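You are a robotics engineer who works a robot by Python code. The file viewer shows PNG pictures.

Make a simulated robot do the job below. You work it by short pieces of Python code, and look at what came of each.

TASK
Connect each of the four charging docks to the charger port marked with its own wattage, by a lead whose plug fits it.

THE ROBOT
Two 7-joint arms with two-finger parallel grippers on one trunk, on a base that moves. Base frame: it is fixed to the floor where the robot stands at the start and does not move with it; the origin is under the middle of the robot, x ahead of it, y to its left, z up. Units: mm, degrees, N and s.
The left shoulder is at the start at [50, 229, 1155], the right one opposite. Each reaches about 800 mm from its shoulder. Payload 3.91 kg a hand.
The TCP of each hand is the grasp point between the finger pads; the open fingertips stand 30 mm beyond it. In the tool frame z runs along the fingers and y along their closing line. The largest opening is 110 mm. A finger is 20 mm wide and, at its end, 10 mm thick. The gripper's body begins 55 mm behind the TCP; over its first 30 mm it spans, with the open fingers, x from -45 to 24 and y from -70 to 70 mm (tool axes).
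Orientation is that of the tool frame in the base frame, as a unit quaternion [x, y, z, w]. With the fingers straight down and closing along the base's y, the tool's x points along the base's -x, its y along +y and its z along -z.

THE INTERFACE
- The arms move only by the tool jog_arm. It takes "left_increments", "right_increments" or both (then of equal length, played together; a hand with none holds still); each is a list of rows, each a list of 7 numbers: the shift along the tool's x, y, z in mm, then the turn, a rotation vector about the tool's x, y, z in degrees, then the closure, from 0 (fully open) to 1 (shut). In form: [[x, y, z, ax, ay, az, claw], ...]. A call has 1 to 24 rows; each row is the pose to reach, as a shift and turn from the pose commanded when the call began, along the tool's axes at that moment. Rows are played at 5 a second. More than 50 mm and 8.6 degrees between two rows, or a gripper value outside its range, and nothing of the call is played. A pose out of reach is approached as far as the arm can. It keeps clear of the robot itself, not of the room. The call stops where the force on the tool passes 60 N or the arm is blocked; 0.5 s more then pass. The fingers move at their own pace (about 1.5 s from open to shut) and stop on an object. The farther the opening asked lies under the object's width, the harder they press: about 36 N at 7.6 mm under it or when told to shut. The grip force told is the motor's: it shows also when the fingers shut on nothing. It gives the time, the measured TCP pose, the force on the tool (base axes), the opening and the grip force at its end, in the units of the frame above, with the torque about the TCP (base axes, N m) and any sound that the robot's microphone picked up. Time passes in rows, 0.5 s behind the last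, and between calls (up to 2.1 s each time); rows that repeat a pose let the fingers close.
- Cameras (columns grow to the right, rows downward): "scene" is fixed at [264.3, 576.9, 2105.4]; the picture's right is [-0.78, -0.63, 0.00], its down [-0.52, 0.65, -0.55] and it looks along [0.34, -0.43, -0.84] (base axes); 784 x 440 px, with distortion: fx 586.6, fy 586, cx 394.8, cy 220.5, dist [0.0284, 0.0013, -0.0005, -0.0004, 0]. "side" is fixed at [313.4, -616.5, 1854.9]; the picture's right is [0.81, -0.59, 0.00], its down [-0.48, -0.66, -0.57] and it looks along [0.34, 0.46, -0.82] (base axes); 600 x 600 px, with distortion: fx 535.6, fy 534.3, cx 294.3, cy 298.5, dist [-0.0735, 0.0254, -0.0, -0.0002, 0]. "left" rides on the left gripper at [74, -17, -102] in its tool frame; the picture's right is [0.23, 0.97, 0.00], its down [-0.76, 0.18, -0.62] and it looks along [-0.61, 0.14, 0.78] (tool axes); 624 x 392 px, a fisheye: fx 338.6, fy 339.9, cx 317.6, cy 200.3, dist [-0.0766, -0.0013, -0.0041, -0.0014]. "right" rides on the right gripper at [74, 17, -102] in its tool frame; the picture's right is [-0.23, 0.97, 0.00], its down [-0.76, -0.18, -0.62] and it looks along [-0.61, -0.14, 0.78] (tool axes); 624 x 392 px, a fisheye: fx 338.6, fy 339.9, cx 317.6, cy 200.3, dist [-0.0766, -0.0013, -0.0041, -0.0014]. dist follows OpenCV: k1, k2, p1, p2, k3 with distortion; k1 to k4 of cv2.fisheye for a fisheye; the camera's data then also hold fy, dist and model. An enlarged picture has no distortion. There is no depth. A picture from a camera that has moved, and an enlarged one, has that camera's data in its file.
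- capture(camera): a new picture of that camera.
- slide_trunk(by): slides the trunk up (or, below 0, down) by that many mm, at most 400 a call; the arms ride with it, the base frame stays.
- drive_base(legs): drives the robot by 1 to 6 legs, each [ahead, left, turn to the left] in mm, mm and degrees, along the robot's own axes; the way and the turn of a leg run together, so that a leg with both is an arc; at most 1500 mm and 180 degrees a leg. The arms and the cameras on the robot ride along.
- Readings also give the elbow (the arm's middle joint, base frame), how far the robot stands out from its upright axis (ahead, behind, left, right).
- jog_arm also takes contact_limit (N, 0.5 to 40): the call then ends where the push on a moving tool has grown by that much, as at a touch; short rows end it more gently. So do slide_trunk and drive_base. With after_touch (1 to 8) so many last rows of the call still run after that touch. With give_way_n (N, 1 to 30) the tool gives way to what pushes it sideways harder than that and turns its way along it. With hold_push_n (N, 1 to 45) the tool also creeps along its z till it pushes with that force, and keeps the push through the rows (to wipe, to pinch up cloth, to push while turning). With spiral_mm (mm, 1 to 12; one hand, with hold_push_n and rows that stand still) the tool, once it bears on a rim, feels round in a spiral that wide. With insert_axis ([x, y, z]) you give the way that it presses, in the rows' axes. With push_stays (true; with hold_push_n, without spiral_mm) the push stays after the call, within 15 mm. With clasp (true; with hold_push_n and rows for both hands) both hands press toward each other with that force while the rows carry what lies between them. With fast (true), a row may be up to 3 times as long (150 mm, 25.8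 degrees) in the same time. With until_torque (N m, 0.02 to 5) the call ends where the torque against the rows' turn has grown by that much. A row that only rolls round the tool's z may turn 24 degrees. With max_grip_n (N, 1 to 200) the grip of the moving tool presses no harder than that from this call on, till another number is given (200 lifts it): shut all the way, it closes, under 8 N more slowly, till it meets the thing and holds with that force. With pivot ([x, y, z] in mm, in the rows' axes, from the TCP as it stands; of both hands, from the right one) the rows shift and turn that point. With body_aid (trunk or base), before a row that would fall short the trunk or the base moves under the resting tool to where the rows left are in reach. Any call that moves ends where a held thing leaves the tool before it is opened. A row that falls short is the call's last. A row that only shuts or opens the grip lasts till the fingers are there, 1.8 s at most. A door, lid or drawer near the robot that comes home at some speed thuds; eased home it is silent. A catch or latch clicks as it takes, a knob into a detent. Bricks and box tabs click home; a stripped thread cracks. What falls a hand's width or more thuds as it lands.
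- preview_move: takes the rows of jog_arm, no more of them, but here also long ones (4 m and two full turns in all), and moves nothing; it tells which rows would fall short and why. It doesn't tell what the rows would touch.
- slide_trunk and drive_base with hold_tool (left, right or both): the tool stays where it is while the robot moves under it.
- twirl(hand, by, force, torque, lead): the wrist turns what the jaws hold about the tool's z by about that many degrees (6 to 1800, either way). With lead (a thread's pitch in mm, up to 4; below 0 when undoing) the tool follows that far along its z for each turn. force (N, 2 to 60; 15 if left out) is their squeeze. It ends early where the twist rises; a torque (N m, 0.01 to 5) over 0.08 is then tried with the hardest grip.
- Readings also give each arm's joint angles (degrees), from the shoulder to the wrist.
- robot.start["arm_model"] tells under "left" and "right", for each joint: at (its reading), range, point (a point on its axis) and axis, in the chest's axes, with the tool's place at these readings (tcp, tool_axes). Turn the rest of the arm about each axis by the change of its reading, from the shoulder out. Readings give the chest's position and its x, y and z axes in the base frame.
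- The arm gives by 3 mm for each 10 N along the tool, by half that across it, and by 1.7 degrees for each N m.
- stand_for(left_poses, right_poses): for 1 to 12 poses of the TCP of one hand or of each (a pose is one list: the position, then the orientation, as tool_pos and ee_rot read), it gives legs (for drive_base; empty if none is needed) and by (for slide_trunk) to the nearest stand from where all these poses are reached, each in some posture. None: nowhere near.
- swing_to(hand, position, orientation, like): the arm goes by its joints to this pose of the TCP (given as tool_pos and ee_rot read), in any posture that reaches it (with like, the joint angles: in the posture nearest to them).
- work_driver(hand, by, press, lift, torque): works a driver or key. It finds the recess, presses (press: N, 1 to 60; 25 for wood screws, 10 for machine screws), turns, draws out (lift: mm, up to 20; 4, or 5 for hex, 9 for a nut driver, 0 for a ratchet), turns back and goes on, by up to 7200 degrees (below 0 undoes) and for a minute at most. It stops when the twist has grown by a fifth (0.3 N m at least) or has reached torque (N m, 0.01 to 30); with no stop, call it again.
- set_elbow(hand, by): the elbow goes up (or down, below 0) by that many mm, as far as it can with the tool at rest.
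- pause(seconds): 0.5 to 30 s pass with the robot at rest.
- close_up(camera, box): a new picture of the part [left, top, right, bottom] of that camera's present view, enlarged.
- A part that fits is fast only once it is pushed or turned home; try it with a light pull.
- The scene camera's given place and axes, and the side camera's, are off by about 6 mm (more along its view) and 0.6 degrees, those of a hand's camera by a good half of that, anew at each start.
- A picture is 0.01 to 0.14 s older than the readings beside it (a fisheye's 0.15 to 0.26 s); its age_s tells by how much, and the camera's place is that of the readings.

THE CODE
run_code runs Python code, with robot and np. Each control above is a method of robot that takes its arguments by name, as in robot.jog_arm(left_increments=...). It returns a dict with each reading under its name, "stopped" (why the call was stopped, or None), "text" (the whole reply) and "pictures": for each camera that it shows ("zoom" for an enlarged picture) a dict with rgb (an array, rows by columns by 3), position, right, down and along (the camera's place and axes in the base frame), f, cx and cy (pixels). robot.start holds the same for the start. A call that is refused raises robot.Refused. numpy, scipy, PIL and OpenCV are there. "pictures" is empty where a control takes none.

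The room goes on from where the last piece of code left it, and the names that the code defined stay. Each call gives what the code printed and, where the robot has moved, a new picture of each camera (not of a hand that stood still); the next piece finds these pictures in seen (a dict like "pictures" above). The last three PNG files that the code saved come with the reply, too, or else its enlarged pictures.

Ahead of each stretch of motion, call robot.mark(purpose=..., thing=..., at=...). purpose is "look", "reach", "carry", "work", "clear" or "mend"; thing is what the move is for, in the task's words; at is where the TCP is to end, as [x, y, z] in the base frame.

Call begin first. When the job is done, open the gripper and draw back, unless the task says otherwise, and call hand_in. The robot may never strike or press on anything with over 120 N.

Request:
begin()

```text
The code runs in /workdir/runs/start0.
time: 0.0
left_tool_pos: [405.3, 98.6, 1236.2]
left_ee_rot: [-0.001, 1.0, 0.0, -0.001]
left_ft_force: [0.5, 0.7, 0.5]
left_wrist_torque: [0.02, -0.01, -0.03]
left_opening: 110.1
left_grip_force: 0.0
left_joint angles: [118.5, 26.3, -77.4, 88.5, -62.8, 114.2, -109.0]
left_elbow: [300.1, 347.9, 1295.5]
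right_tool_pos: [304.1, -174.8, 1146.5]
right_ee_rot: [0.0, 1.0, 0.0, 0.001]
right_ft_force: [0.3, -0.3, 0.3]
right_wrist_torque: [0.05, -0.06, -0.01]
right_opening: 109.8
right_grip_force: 0.0
right_joint angles: [108.3, 49.4, -70.7, 125.0, -59.8, 108.9, -97.2]
right_elbow: [250.4, -453.1, 1229.4]
trunk travel left (down, up): [-375.0, 128.0]
robot x, y, heading: [2.0, 0.5, 0.3]
stands out: [449.0, 295.0, 416.0, 518.0]
chest position: [0.1, -0.0, 1155.1]
chest axes: [[1.0, 0.0, 0.0], [0.0, 1.0, 0.0], [0.0, 0.0, 1.0]]
at 0 s; pictures: scene, right, left, side
```

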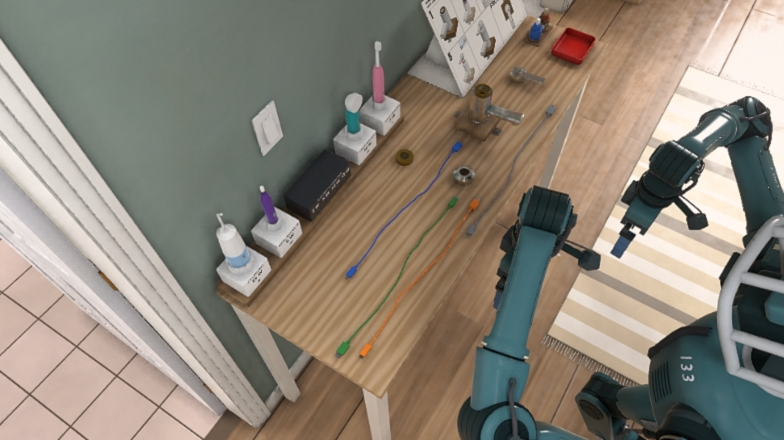

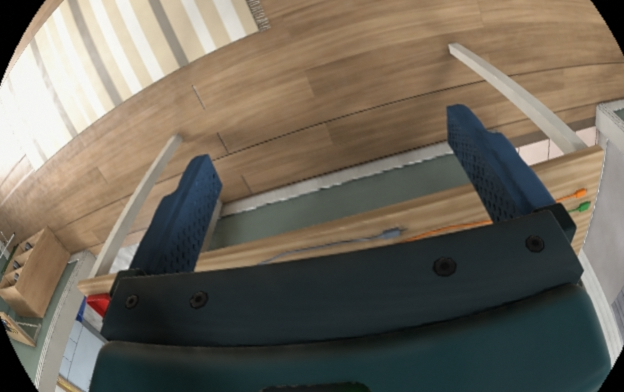

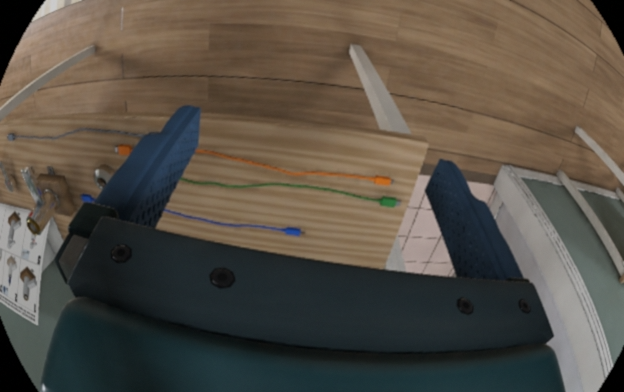

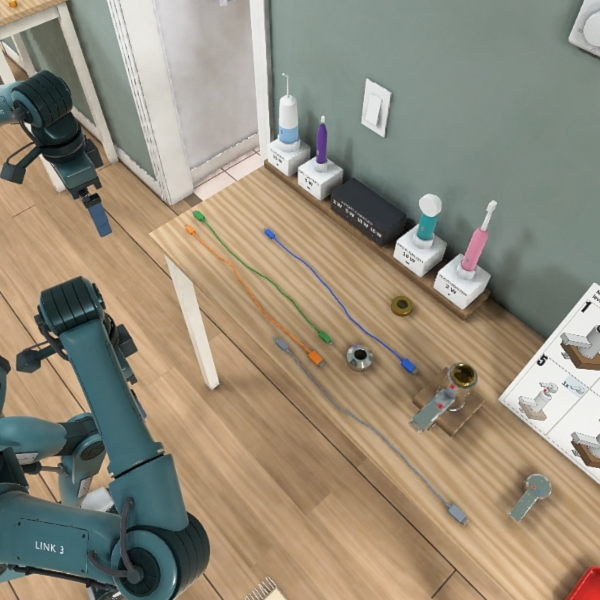

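```python
import numpy as np, cv2, json
from PIL import Image
print(robot.start.keys())
print(robot.start['text'][:200])
print(json.dumps(robot.start['arm_model'], default=lambda o: np.asarray(o).tolist())[:3000])
def save(p,name):
    Image.fromarray(np.asarray(p['rgb']).astype(np.uint8)).save(name)
r=robot.close_up(camera='side', box=[255,120,355,220]); z1=r['pictures']['zoom']; save(z1,'z1.png')
print(r['text']); print({k:v for k,v in z1.items() if k!='rgb'}, z1['rgb'].shape)
r=robot.close_up(camera='side', box=[320,165,420,265]); z2=r['pictures']['zoom']; save(z2,'z2.png')
r=robot.close_up(camera='side', box=[390,215,495,320]); z3=r['pictures']['zoom']; save(z3,'z3.png')
```

```text
dict_keys(['stopped', 'text', 'time', 'left_tool_pos', 'left_ee_rot', 'left_ft_force', 'left_wrist_torque', 'left_opening', 'left_grip_force', 'left_joint angles', 'left_elbow', 'right_tool_pos', 'right_ee_rot', 'right_ft_force', 'right_wrist_torque', 'right_opening', 'right_grip_force', 'right_joint angles', 'right_elbow', 'trunk travel left (down, up)', 'robot x, y, heading', 'stands out', 'chest position', 'chest axes', 'pictures', 'arm_model'])
time: 0.0
left_tool_pos: [405.3, 98.6, 1236.2]
left_ee_rot: [-0.001, 1.0, 0.0, -0.001]
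left_ft_force: [0.5, 0.7, 0.5]
left_wrist_torque: [0.02, -0.01, -0.03]
left_opening: 110.1
left_grip_force: 0.0
l
{"left": {"at": [118.46, 26.31, -77.36, 88.47, -62.83, 114.18, -108.98], "range": [[-66.0, 170.0], [-23.0, 147.0], [-147.0, 147.0], [2.0, 144.0], [-164.0, 164.0], [-115.0, 115.0], [-172.0, 172.0]], "point": [[50.0, 164.6, 0.0], [50.0, 229.0, 0.0], [123.3, 270.2, 39.7], [299.8, 348.9, 140.4], [343.9, 275.4, 188.1], [404.5, 99.5, 271.7], [404.5, 99.5, 216.7]], "axis": [[0.0, -1.0, 0.0], [-0.4766, 0.0, 0.8791], [-0.788, -0.4432, -0.4272], [0.5503, -0.1961, -0.8116], [-0.2969, 0.8625, -0.4097], [0.9456, 0.3255, -0.0001], [0.0, 0.0001, 1.0]], "slides": [false, false, false, false, false, false, false], "tcp": [404.5, 99.5, 81.7], "tool_axes": [[-1.0, -0.0002, 0.0], [-0.0002, 1.0, -0.0001], [0.0, -0.0001, -1.0]]}, "right": {"at": [108.27, 49.42, -70.69, 124.98, -59.79, 108.93, -97.19], "range": [[-66.0, 170.0], [-23.0, 147.0], [-147.0, 147.0], [2.0, 144.0], [-164.0, 164.0], [-115.0, 115.0], [-172.0, 172.0]], "point": [[50.0, -164.6, 0.0], [50.0, -229.0, 0.0], [107.4, -299.6, 19.0], [253.0, -452.2, 74.0], [281.1, -367.5, 114.7], [305.3, -176.0, 180.9], [305.3, -176.0, 125.9]], "axis": [[0.0, -1.0, 0.0], [0.3136, 0.0, -0.9496], [0.6177, -0.7595, 0.204], [-0.5344, -0.2152, 0.8174], [0.1185, 0.9384, 0.3245], [-0.9921, 0.1253, -0.0001], [0.0001, 0.0001, -1.0]], "slides": [false, false, false, false, false, false, false], "tcp": [305.3, -176.0, -9.1], "tool_axes": [[-1.0, 0.0001, -0.0001], [0.0001, 1.0, 0.0001], [0.0001, 0.0001, -1.0]]}}
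5.90 times; it has an f, cx and cy of its own
{'position': array([ 313.4, -616.5, 1854.9]), 'right': array([ 0.8084, -0.5887,  0.    ]), 'down': array([-0.4835, -0.664 , -0.5704]), 'along': array([ 0.3358,  0.4611, -0.8214]), 'f': 3159.8, 'cx': 236.1, 'cy': 1064.8, 'age_s': 0.105} (600, 600, 3)
at 0 s; pictures: z1.png, z2.png, z3.png
```

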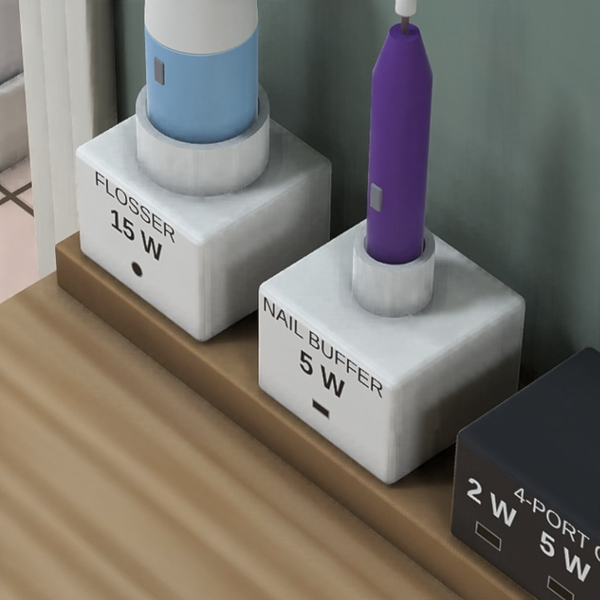

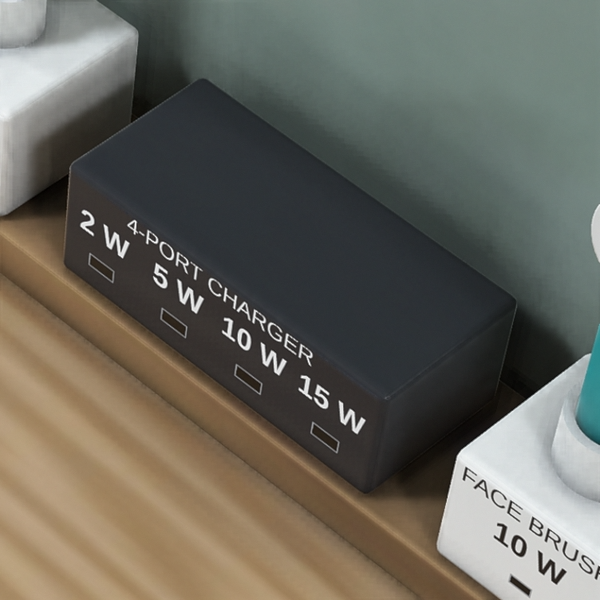

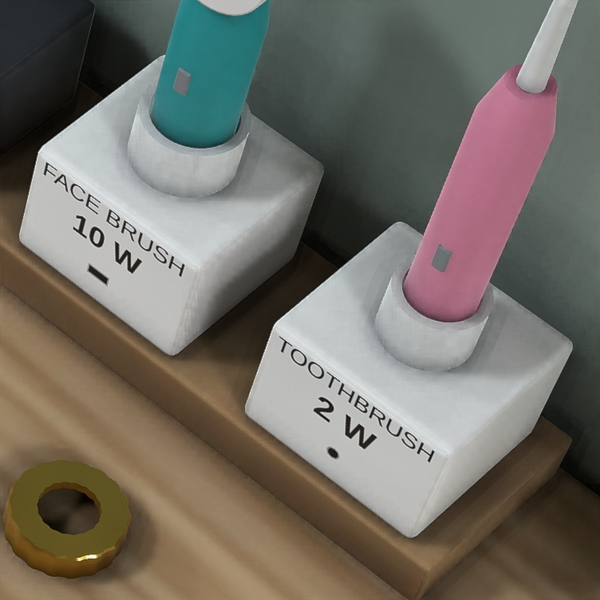

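```python
Z={}
def zoom(cam,box,name=None):
    r=robot.close_up(camera=cam, box=box); z=r['pictures']['zoom']
    if name: Z[name]=z
    return z
Z['z1']=z1;Z['z2']=z2;Z['z3']=z3
def tile(ims,name,cols=2):
    h=max(i.shape[0] for i in ims); w=max(i.shape[1] for i in ims)
    rows=(len(ims)+cols-1)//cols
    out=np.zeros((rows*h,cols*w,3),np.uint8)
    for k,i in enumerate(ims):
        out[(k//cols)*h:(k//cols)*h+i.shape[0],(k%cols)*w:(k%cols)*w+i.shape[1]]=i
    Image.fromarray(out).save(name)
a=zoom('side',[170,190,270,290],'s_a'); 
b=zoom('side',[260,300,360,400],'s_b');
c=zoom('side',[360,315,460,415],'s_c');
d=zoom('side',[405,465,505,565],'s_d');
e=zoom('side',[220,190,320,290],'s_e');
tile([x['rgb'] for x in (a,b)],'t1.png')
tile([x['rgb'] for x in (c,d)],'t2.png')
save(e,'t3.png')
```

```text
at 0 s; pictures: t1.png, t2.png, t3.png
```

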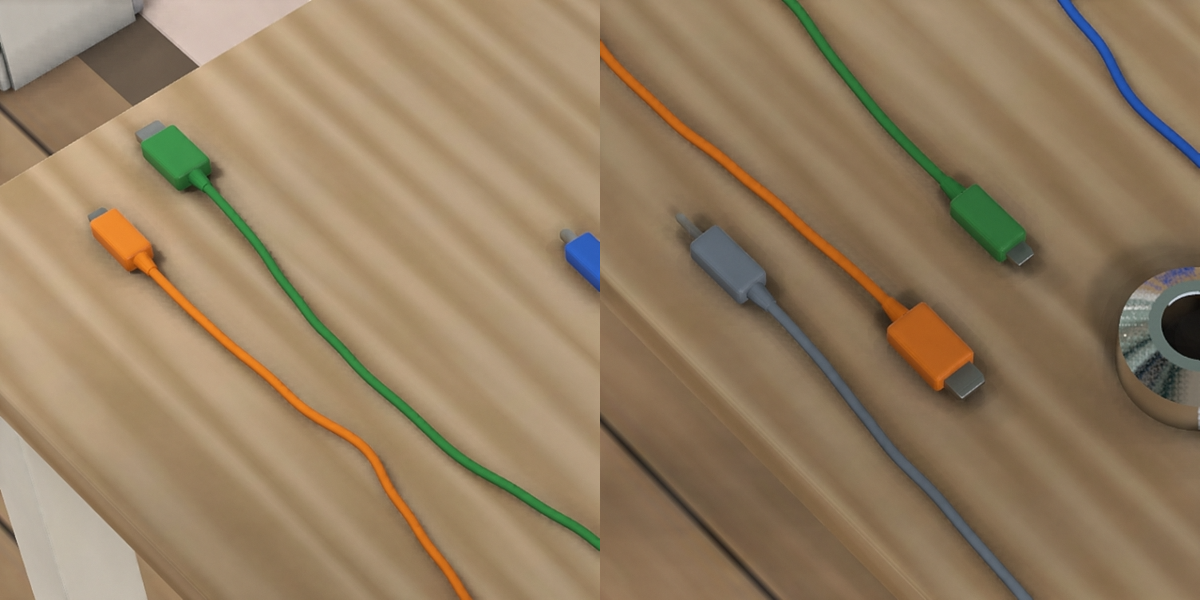

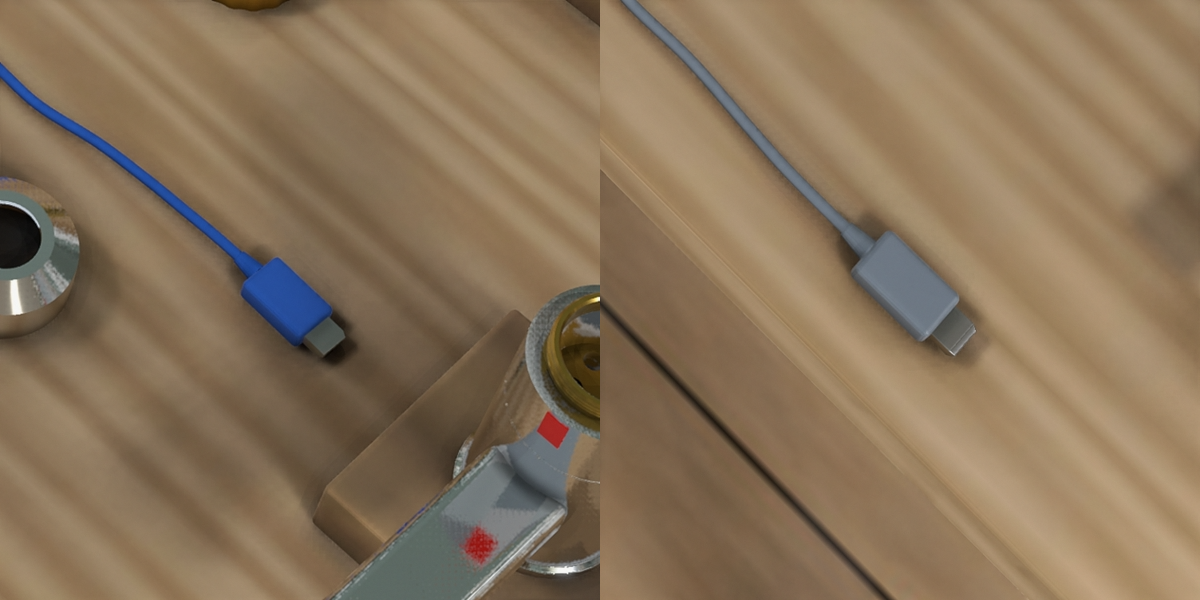

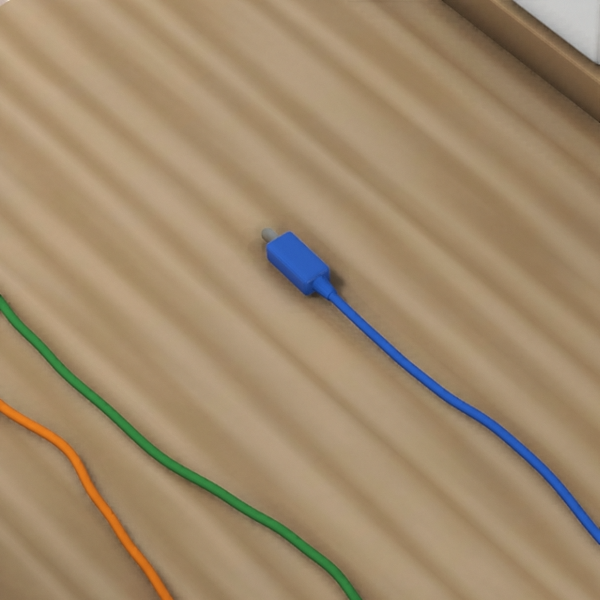

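```python
a=zoom('scene',[205,215,315,305],'c_a'); print(a['rgb'].shape, a['f'])
b=zoom('scene',[270,140,380,230],'c_b');
c=zoom('scene',[320,80,430,170],'c_c');
save(a,'t1.png');save(b,'t2.png');save(c,'t3.png')
```

```text
(443, 784, 3) 2891.8
at 0 s; pictures: t1.png, t2.png, t3.png
```

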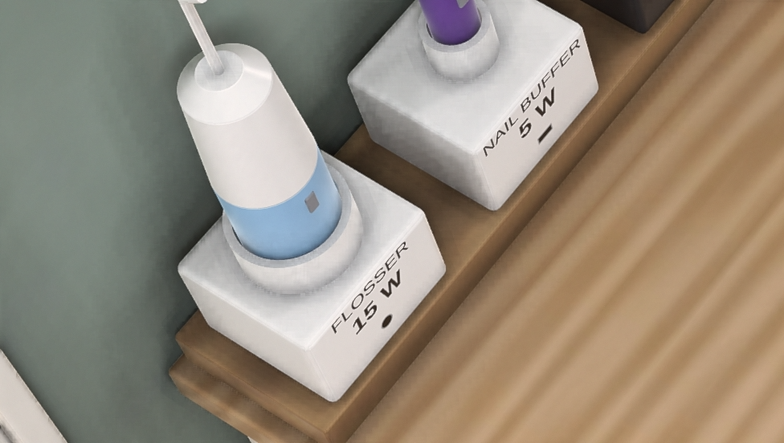

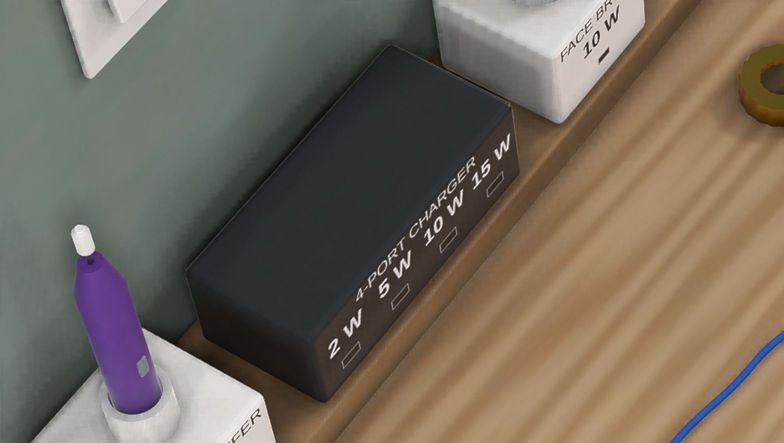

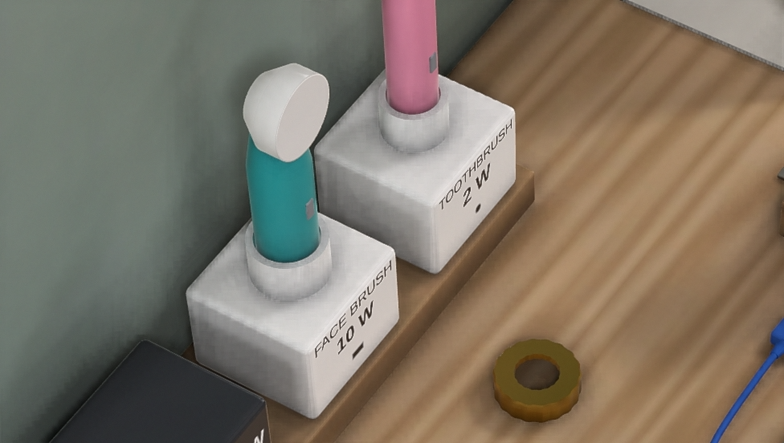

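```python
a=zoom('scene',[300,300,430,373],'c_d'); print(a['rgb'].shape, a['f'])
b=zoom('scene',[405,180,535,253],'c_e');
c=zoom('scene',[440,95,570,168],'c_f');
d=zoom('scene',[290,235,420,308],'c_g');
tile([a['rgb'],d['rgb']],'t1.png',1);tile([b['rgb'],c['rgb']],'t2.png',1)
```

```text
(443, 784, 3) 3541.8
at 0 s; pictures: t1.png, t2.png
```

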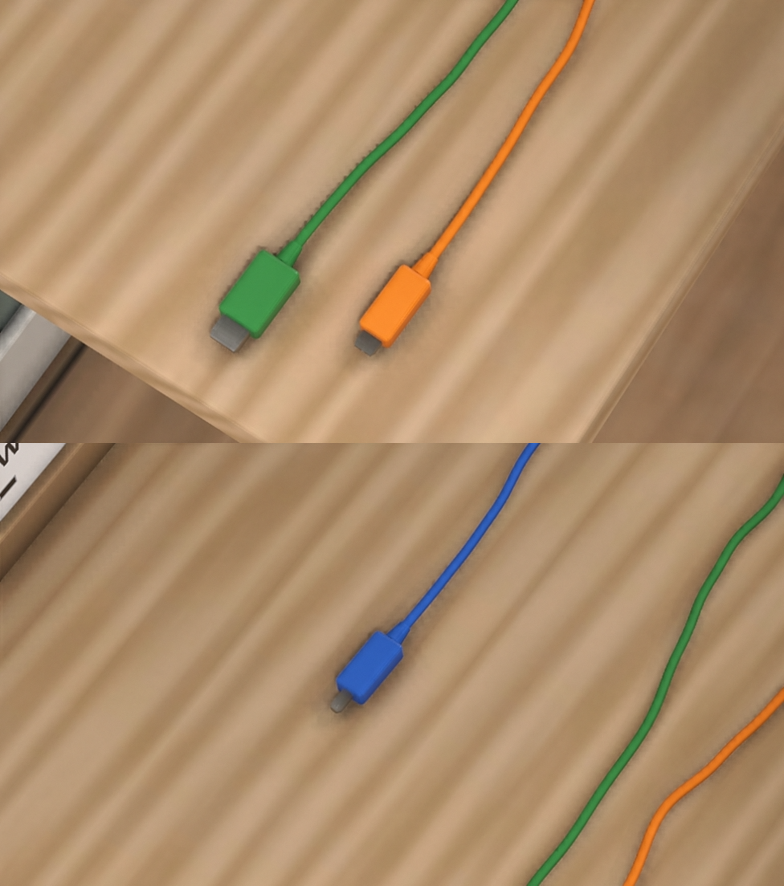

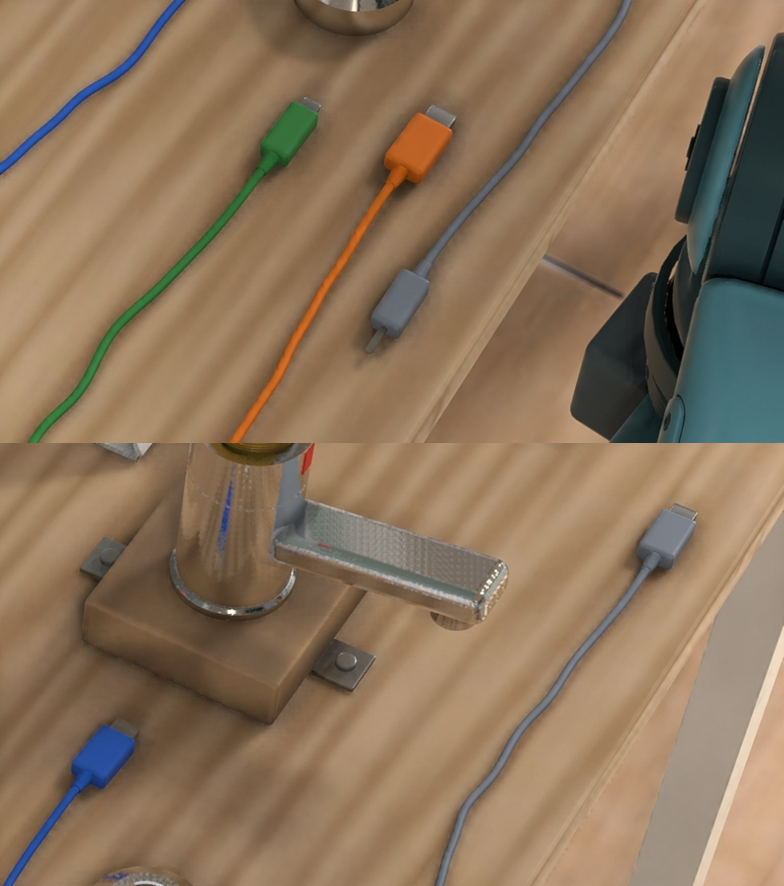

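```python
def ray(p,uv):
    d=np.array(p['along'])+np.array(p['right'])*(uv[0]-p['cx'])/p['f']+np.array(p['down'])*(uv[1]-p['cy'])/p['f']
    return np.array(p['position'],float), d/np.linalg.norm(d)
def tri(rays):
    A=np.zeros((3,3));b=np.zeros(3)
    for o,d in rays:
        M=np.eye(3)-np.outer(d,d);A+=M;b+=M@o
    x=np.linalg.solve(A,b)
    return x,[np.linalg.norm(np.cross(x-o,d)) for o,d in rays]
def proj(p,X):
    v=np.asarray(X,float)-np.array(p['position'])
    return np.array([p['cx']+p['f']*(v@p['right'])/(v@p['along']),p['cy']+p['f']*(v@p['down'])/(v@p['along'])])
def onz(p,uv,z):
    o,d=ray(p,uv);return o+d*(z-o[2])/d[2]
def onx(p,uv,x):
    o,d=ray(p,uv);return o+d*(x-o[0])/d[0]
obs={
'flosser':[('z1',(138,268)),('c_a',(387,321))],
'nail':[('z1',(321,408)),('c_a',(545,134))],
'p2':[('z2',(101,267)),('c_b',(351,355))],
'p5':[('z2',(174,322)),('c_b',(400,297))],
'p10':[('z2',(248,379)),('c_b',(448,240))],
'p15':[('z2',(325,438)),('c_b',(495,184))],
'face':[('z3',(98,275)),('c_c',(358,352))],
'tooth':[('z3',(333,452)),('c_c',(478,208))],
'greenA':[('s_a',(176,152)),('c_d',(260,291))],
'orangeS':[('s_a',(121,234)),('c_d',(396,303))],
'blueS':[('s_e',(299,257)),('c_g',(370,220))],
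'greenS':[('s_b',(390,219)),('c_e',(290,128))],
'orangeA':[('s_b',(333,342)),('c_e',(419,143))],
'greyS':[('s_b',(130,259)),('c_e',(401,298))],
'blueA':[('s_c',(289,295)),('c_f',(104,308))],
'greyA':[('s_d',(307,281)),('c_f',(668,89))],
'ch_top_fl':[('z2',(70,168)),('c_b',(316,342))],
'ch_top_fr':[('z2',(387,396)),('c_b',(511,103))],
'ch_top_bl':[('z2',(201,79)),('c_b',(186,271))],
'ch_top_br':[('z2',(517,298)),('c_b',(390,45))],
'ch_bot_fl':[('z2',(65,263)),('c_b',(325,402))],
}
P={}
np.set_printoptions(precision=2,suppress=True,linewidth=150)
for k,v in obs.items():
    P[k],e=tri([ray(Z[n],uv) for n,uv in v]);print(k,P[k],np.round(e,1))
```

```text
flosser [906.77 285.49 905.84] [10.7 10.7]
nail [919.1  166.72 907.27] [10. 10.]
p2 [929.45  65.78 909.17] [9.3 9.3]
p5 [934.    24.29 909.54] [9.2 9.2]
p10 [938.17 -17.26 910.22] [8.9 8.9]
p15 [942.5  -59.11 910.85] [8.5 8.5]
face [ 952.77 -159.37  912.16] [8.3 8.3]
tooth [ 964.75 -277.4   915.5 ] [7.5 7.5]
greenA [659.6  279.76 872.9 ] [11.5 11.5]
orangeS [617.7  252.54 873.72] [11.5 11.5]
blueS [769.23 124.7  875.09] [10.6 10.6]
greenS [ 696.66 -188.48  880.75] [9.2 9.2]
orangeA [ 650.04 -215.8   881.23] [9.6 9.6]
greyS [ 612.42 -147.56  880.53] [10. 10.]
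blueA [ 792.47 -342.21  884.56] [8.3 8.3]
greyA [ 660.12 -608.23  893.07] [7.4 7.4]
ch_top_fl [927.    87.31 948.44] [9.8 9.8]
ch_top_fr [947.33 -81.55 952.23] [8.4 8.4]
ch_top_bl [1004.72   96.71  948.11] [8.3 8.3]
ch_top_br [1022.9   -72.35  950.72] [8.5 8.5]
ch_bot_fl [929.2   88.02 893.1 ] [9.5 9.5]
at 0 s; pictures: none, as the robot has not moved
```

```python
a=zoom('left',[320,160,430,229],'l_a'); print(a['rgb'].shape,{k:v for k,v in a.items() if k!='rgb'})
b=zoom('left',[240,195,350,264],'l_b')
c=zoom('left',[0,110,160,210],'l_c'); print({k:v for k,v in c.items() if k!='rgb'})
d=zoom('right',[340,200,450,269],'r_a')
e=zoom('right',[520,165,624,230],'r_b')
tile([a['rgb'],b['rgb']],'t1.png',1);tile([c['rgb']],'t2.png',1);tile([d['rgb'],e['rgb']],'t3.png',1)
print({k:v for k,v in robot.start['pictures']['left'].items() if k!='rgb'})
```

```text
(624, 624, 3) {'position': array([ 331.4,   83.7, 1337.3]), 'right': array([-0.23,  0.97,  0.  ]), 'down': array([0.76, 0.18, 0.62]), 'along': array([ 0.61,  0.14, -0.78]), 'f': 1818.6, 'cx': -13.2, 'cy': 344.7, 'age_s': 0.186}
{'position': array([ 331.4,   83.7, 1337.3]), 'right': array([-0.23,  0.97,  0.  ]), 'down': array([0.76, 0.18, 0.62]), 'along': array([ 0.61,  0.14, -0.78]), 'f': 477.0, 'cx': 868.5, 'cy': 422.7, 'age_s': 0.186}
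{'position': array([ 331.4,   83.7, 1337.3]), 'right': array([-0.23,  0.97,  0.  ]), 'down': array([0.76, 0.18, 0.62]), 'along': array([ 0.61,  0.14, -0.78]), 'f': 338.6, 'cx': 317.6, 'cy': 200.3, 'fy': 339.9, 'dist': array([-0.08, -0.  , -0.  , -0.  ]), 'model': 'fisheye', 'age_s': 0.186}
at 0 s; pictures: t1.png, t2.png, t3.png
```

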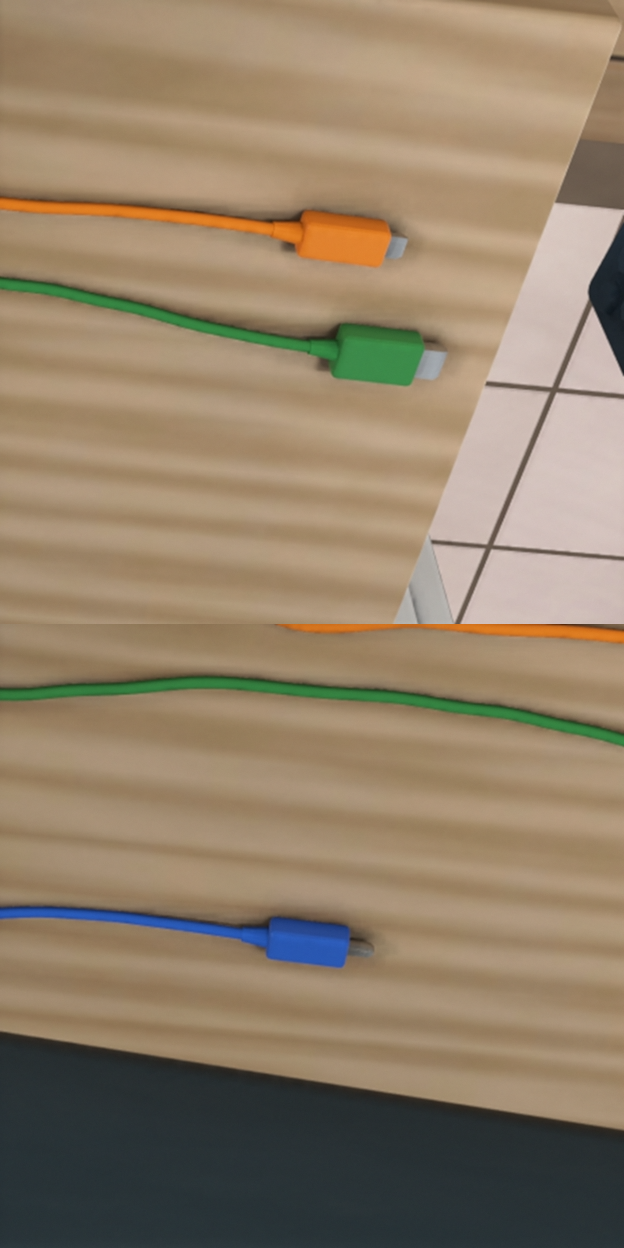

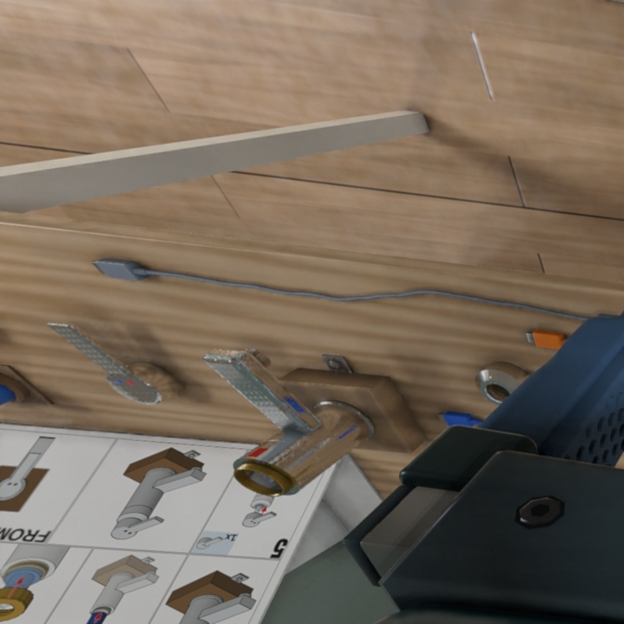

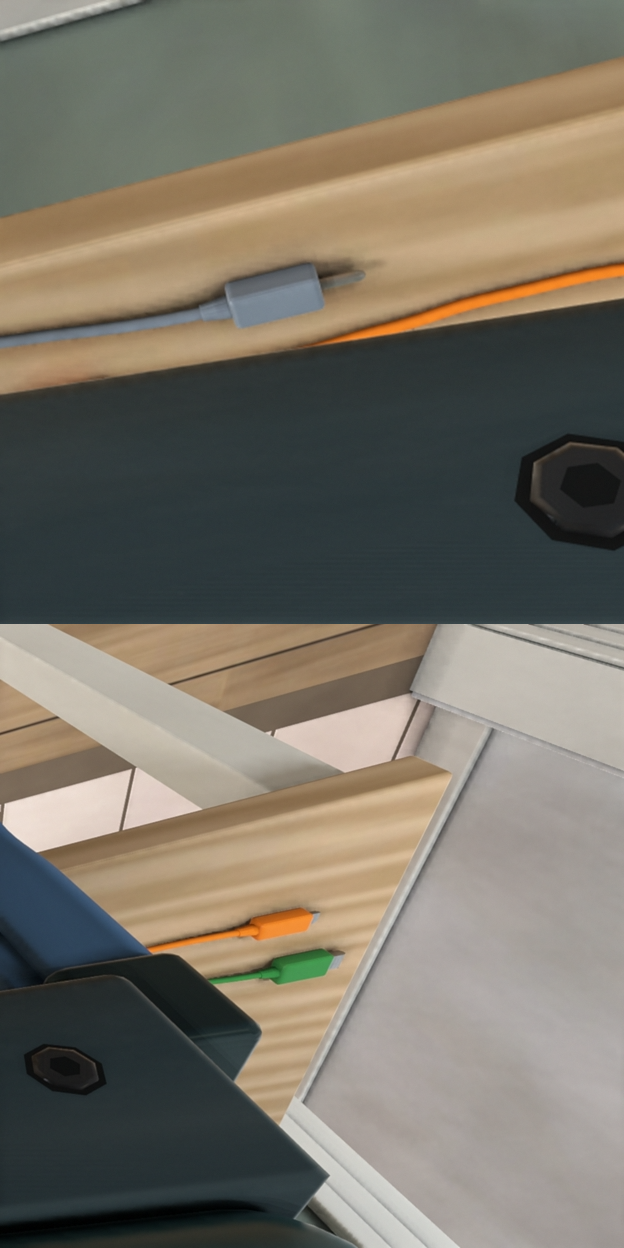

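```python
from scipy.optimize import least_squares
from scipy.spatial.transform import Rotation as Rot
np.set_printoptions(precision=4,suppress=True,linewidth=150)
for c in ('left','right'):
    p=robot.start['pictures'][c]; print(c,p['position'],p['right'],p['down'],p['along'])
    R=Rot.from_quat(robot.start[c+'_ee_rot']).as_matrix(); print(R.T@(p['position']-np.array(robot.start[c+'_tool_pos'])),R.T@p['right'],R.T@p['down'],R.T@p['along'])
print(robot.start['left_tool_pos'],robot.start['left_ee_rot'])
np.set_printoptions(precision=2,suppress=True,linewidth=150)
obs['orangeS']+= [('l_a',(343,243)),('r_b',(283,303))]
obs['greenA']+= [('l_a',(376,360)),('r_b',(303,346))]
obs['blueS']+= [('l_b',(307,322))]
obs['greyA']+= [('l_c',(113,272))]
obs['orangeA']+= [('l_c',(547,342))]
obs['greyS']+= [('r_a',(278,303))]
obs['corner']=[('l_a',(620,22)),('r_b',(451,149))]
def camof(n): return {'z':'side','s':'side','c':'scene','l':'left','r':'right'}[n[0]]
cams=['scene','side','left','right']
def corr(p,c6):
    M=np.stack([p['right'],p['down'],p['along']],1)
    M2=M@Rot.from_rotvec(np.radians(c6[3:])).as_matrix()
    q=dict(p);q['position']=np.array(p['position'])+M@c6[:3];q['right'],q['down'],q['along']=M2.T
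    return q
names=list(obs)
P['corner']=np.array([560,300,860.])
def res(x):
    C={c:x[6*i:6*i+6] for i,c in enumerate(cams)}
    X={k:x[24+3*i:27+3*i] for i,k in enumerate(names)}
    r=[]
    for c in cams:
        s=1 if c in('scene','side') else .55
        r+=list(C[c][:3]/(np.array([4,4,7])*s))+list(C[c][3:]/(0.45*s))
    for k in names:
        for n,uv in obs[k]:
            r+=list((proj(corr(Z[n],C[camof(n)]),X[k])-uv)/(2 if n[0] in 'zsc' else 3))
    for grp in (['p2','p5','p10','p15'],['flosser','nail','face','tooth'],['greenA','orangeA','blueA','greyA'],['orangeS','greenS'],['blueS','greyS'],['ch_top_fl','ch_top_fr','ch_top_bl','ch_top_br']):
        zz=np.array([X[k][2] for k in grp]); r+=list((zz-zz.mean())/0.5)
    return np.array(r)
x0=np.concatenate([np.zeros(24)]+[P[k] for k in names])
s=least_squares(res,x0)
C={c:s.x[6*i:6*i+6] for i,c in enumerate(cams)}
X={k:s.x[24+3*i:27+3*i] for i,k in enumerate(names)}
cov=np.linalg.inv(s.jac.T@s.jac); sd=np.sqrt(np.diag(cov))
print(C, s.cost)
for i,k in enumerate(names): print(k,X[k],sd[24+3*i:27+3*i])
```

```text
left [ 331.4   83.7 1337.3] [-0.2285  0.9736  0.0016] [0.7615 0.1777 0.6233] [ 0.6066  0.1436 -0.782 ]
[  74.1317  -14.752  -100.952 ] [ 0.2266  0.9741 -0.0011] [-0.7606  0.1762 -0.6248] [-0.6084  0.1424  0.7808]
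right [ 231.3 -157.8 1247.7] [ 0.2256  0.9742 -0.0005] [ 0.7626 -0.1762  0.6224] [ 0.6063 -0.1408 -0.7827]
[  72.5975   17.     -101.3454] [-0.2256  0.9742  0.001 ] [-0.7638 -0.1762 -0.6209] [-0.6047 -0.1408  0.7839]
[405.3, 98.6, 1236.2] [-0.001, 1.0, 0.0, -0.001]
{'scene': array([-4.95, -0.29,  1.62, -0.17, -0.84,  0.51]), 'side': array([-3.65, -2.85,  1.86,  0.14, -0.31, -0.17]), 'left': array([ 0.31, -1.35,  1.04,  0.07,  0.27, -0.02]), 'right': array([-2.16,  0.95, -1.01, -0.11, -0.17,  0.02])} 10.629942386502618
flosser [915.37 305.12 904.27] [4.62 3.27 4.03]
nail [928.51 186.22 904.22] [4.62 2.96 4.02]
p2 [939.82  85.13 904.28] [4.62 2.78 3.97]
p5 [944.65  43.45 904.23] [4.64 2.74 3.96]
p10 [949.17   1.73 904.22] [4.67 2.72 3.96]
p15 [953.84 -40.33 904.21] [4.7  2.71 3.96]
face [ 965.07 -141.26  904.12] [4.82 2.78 4.02]
tooth [ 978.86 -260.29  904.23] [4.97 2.99 4.02]
greenA [667.62 298.86 869.28] [3.51 2.92 4.14]
orangeS [625.68 271.58 869.18] [3.31 2.76 4.11]
blueS [778.64 144.23 869.08] [3.95 2.53 4.07]
greenS [ 707.85 -170.99  869.06] [3.65 2.34 4.11]
orangeA [ 660.97 -198.68  869.09] [3.45 2.32 4.14]
greyS [ 622.6  -129.75  868.97] [3.25 2.1  4.05]
blueA [ 806.34 -326.2   869.32] [4.24 2.84 4.16]
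greyA [ 675.01 -598.01  869.35] [3.93 3.81 4.19]
ch_top_fl [936.6  106.32 945.11] [4.52 2.79 3.78]
ch_top_fr [958.94 -63.02 945.22] [4.63 2.7  3.78]
ch_top_bl [1014.41  115.92  945.14] [4.95 2.98 3.79]
ch_top_br [1034.51  -53.75  945.13] [5.06 2.88 3.78]
ch_bot_fl [939.41 107.49 888.61] [4.7  2.83 4.21]
corner [538.41 327.09 859.44] [3.43 3.93 5.4 ]
at 0 s; pictures: none, as the robot has not moved
```

```python
def ZC(n): return corr(Z[n],C[camof(n)])
def rect(p,O,u,v,W,H,s=15):
    # picture of plane through O, u right, v down, W x H mm, s px/mm
    gu,gv=np.meshgrid((np.arange(int(W*s))+.5)/s-W/2,(np.arange(int(H*s))+.5)/s-H/2)
    Pts=np.asarray(O)+gu[...,None]*np.asarray(u)+gv[...,None]*np.asarray(v)-np.array(p['position'])
    w=Pts@p['along']
    mx=(p['cx']+p['f']*(Pts@p['right'])/w).astype(np.float32);my=(p['cy']+p['f']*(Pts@p['down'])/w).astype(np.float32)
    return cv2.remap(np.ascontiguousarray(p['rgb']).astype(np.uint8),mx,my,cv2.INTER_CUBIC)
def ticks(im,s,W,H,step=5):
    im=im.copy()
    for k in np.arange(-50,51):
        x=int(round((W/2+k)*s));y=int(round((H/2+k)*s));L=14 if k%step==0 else 6
        col=(255,0,0) if k==0 else (255,255,0)
        cv2.line(im,(x,0),(x,L),col,1);cv2.line(im,(0,y),(L,y),col,1)
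        cv2.line(im,(x,im.shape[0]-1),(x,im.shape[0]-1-L),col,1);cv2.line(im,(im.shape[1]-1,y),(im.shape[1]-1-L,y),col,1)
    return im
psi=np.radians(6.41); N=np.array([np.cos(psi),np.sin(psi),0]); Lf=np.array([-np.sin(psi),np.cos(psi),0]); UP=np.array([0,0,1.])
ims=[]
for k in ['flosser','nail','p5','face','tooth']:
    for n,uv in obs[k][:2]:
        ims.append(ticks(rect(ZC(n),X[k],-Lf,-UP,20,12,20),20,20,12))
tile(ims,'t1.png',2)
ims=[]
for k in ['greenS','orangeS','blueS','greyS']:
    for n,uv in obs[k][:2]:
        ims.append(ticks(rect(ZC(n),X[k]-[0,0,3],Lf,N,56,26,12),12,56,26))
tile(ims,'t2.png',2)
ims=[]
for k in ['greenA','orangeA','blueA','greyA']:
    for n,uv in obs[k][:2]:
        ims.append(ticks(rect(ZC(n),X[k],Lf,N,56,26,12),12,56,26))
tile(ims,'t3.png',2)
```

```text
at 0 s; pictures: t1.png, t2.png, t3.png
```

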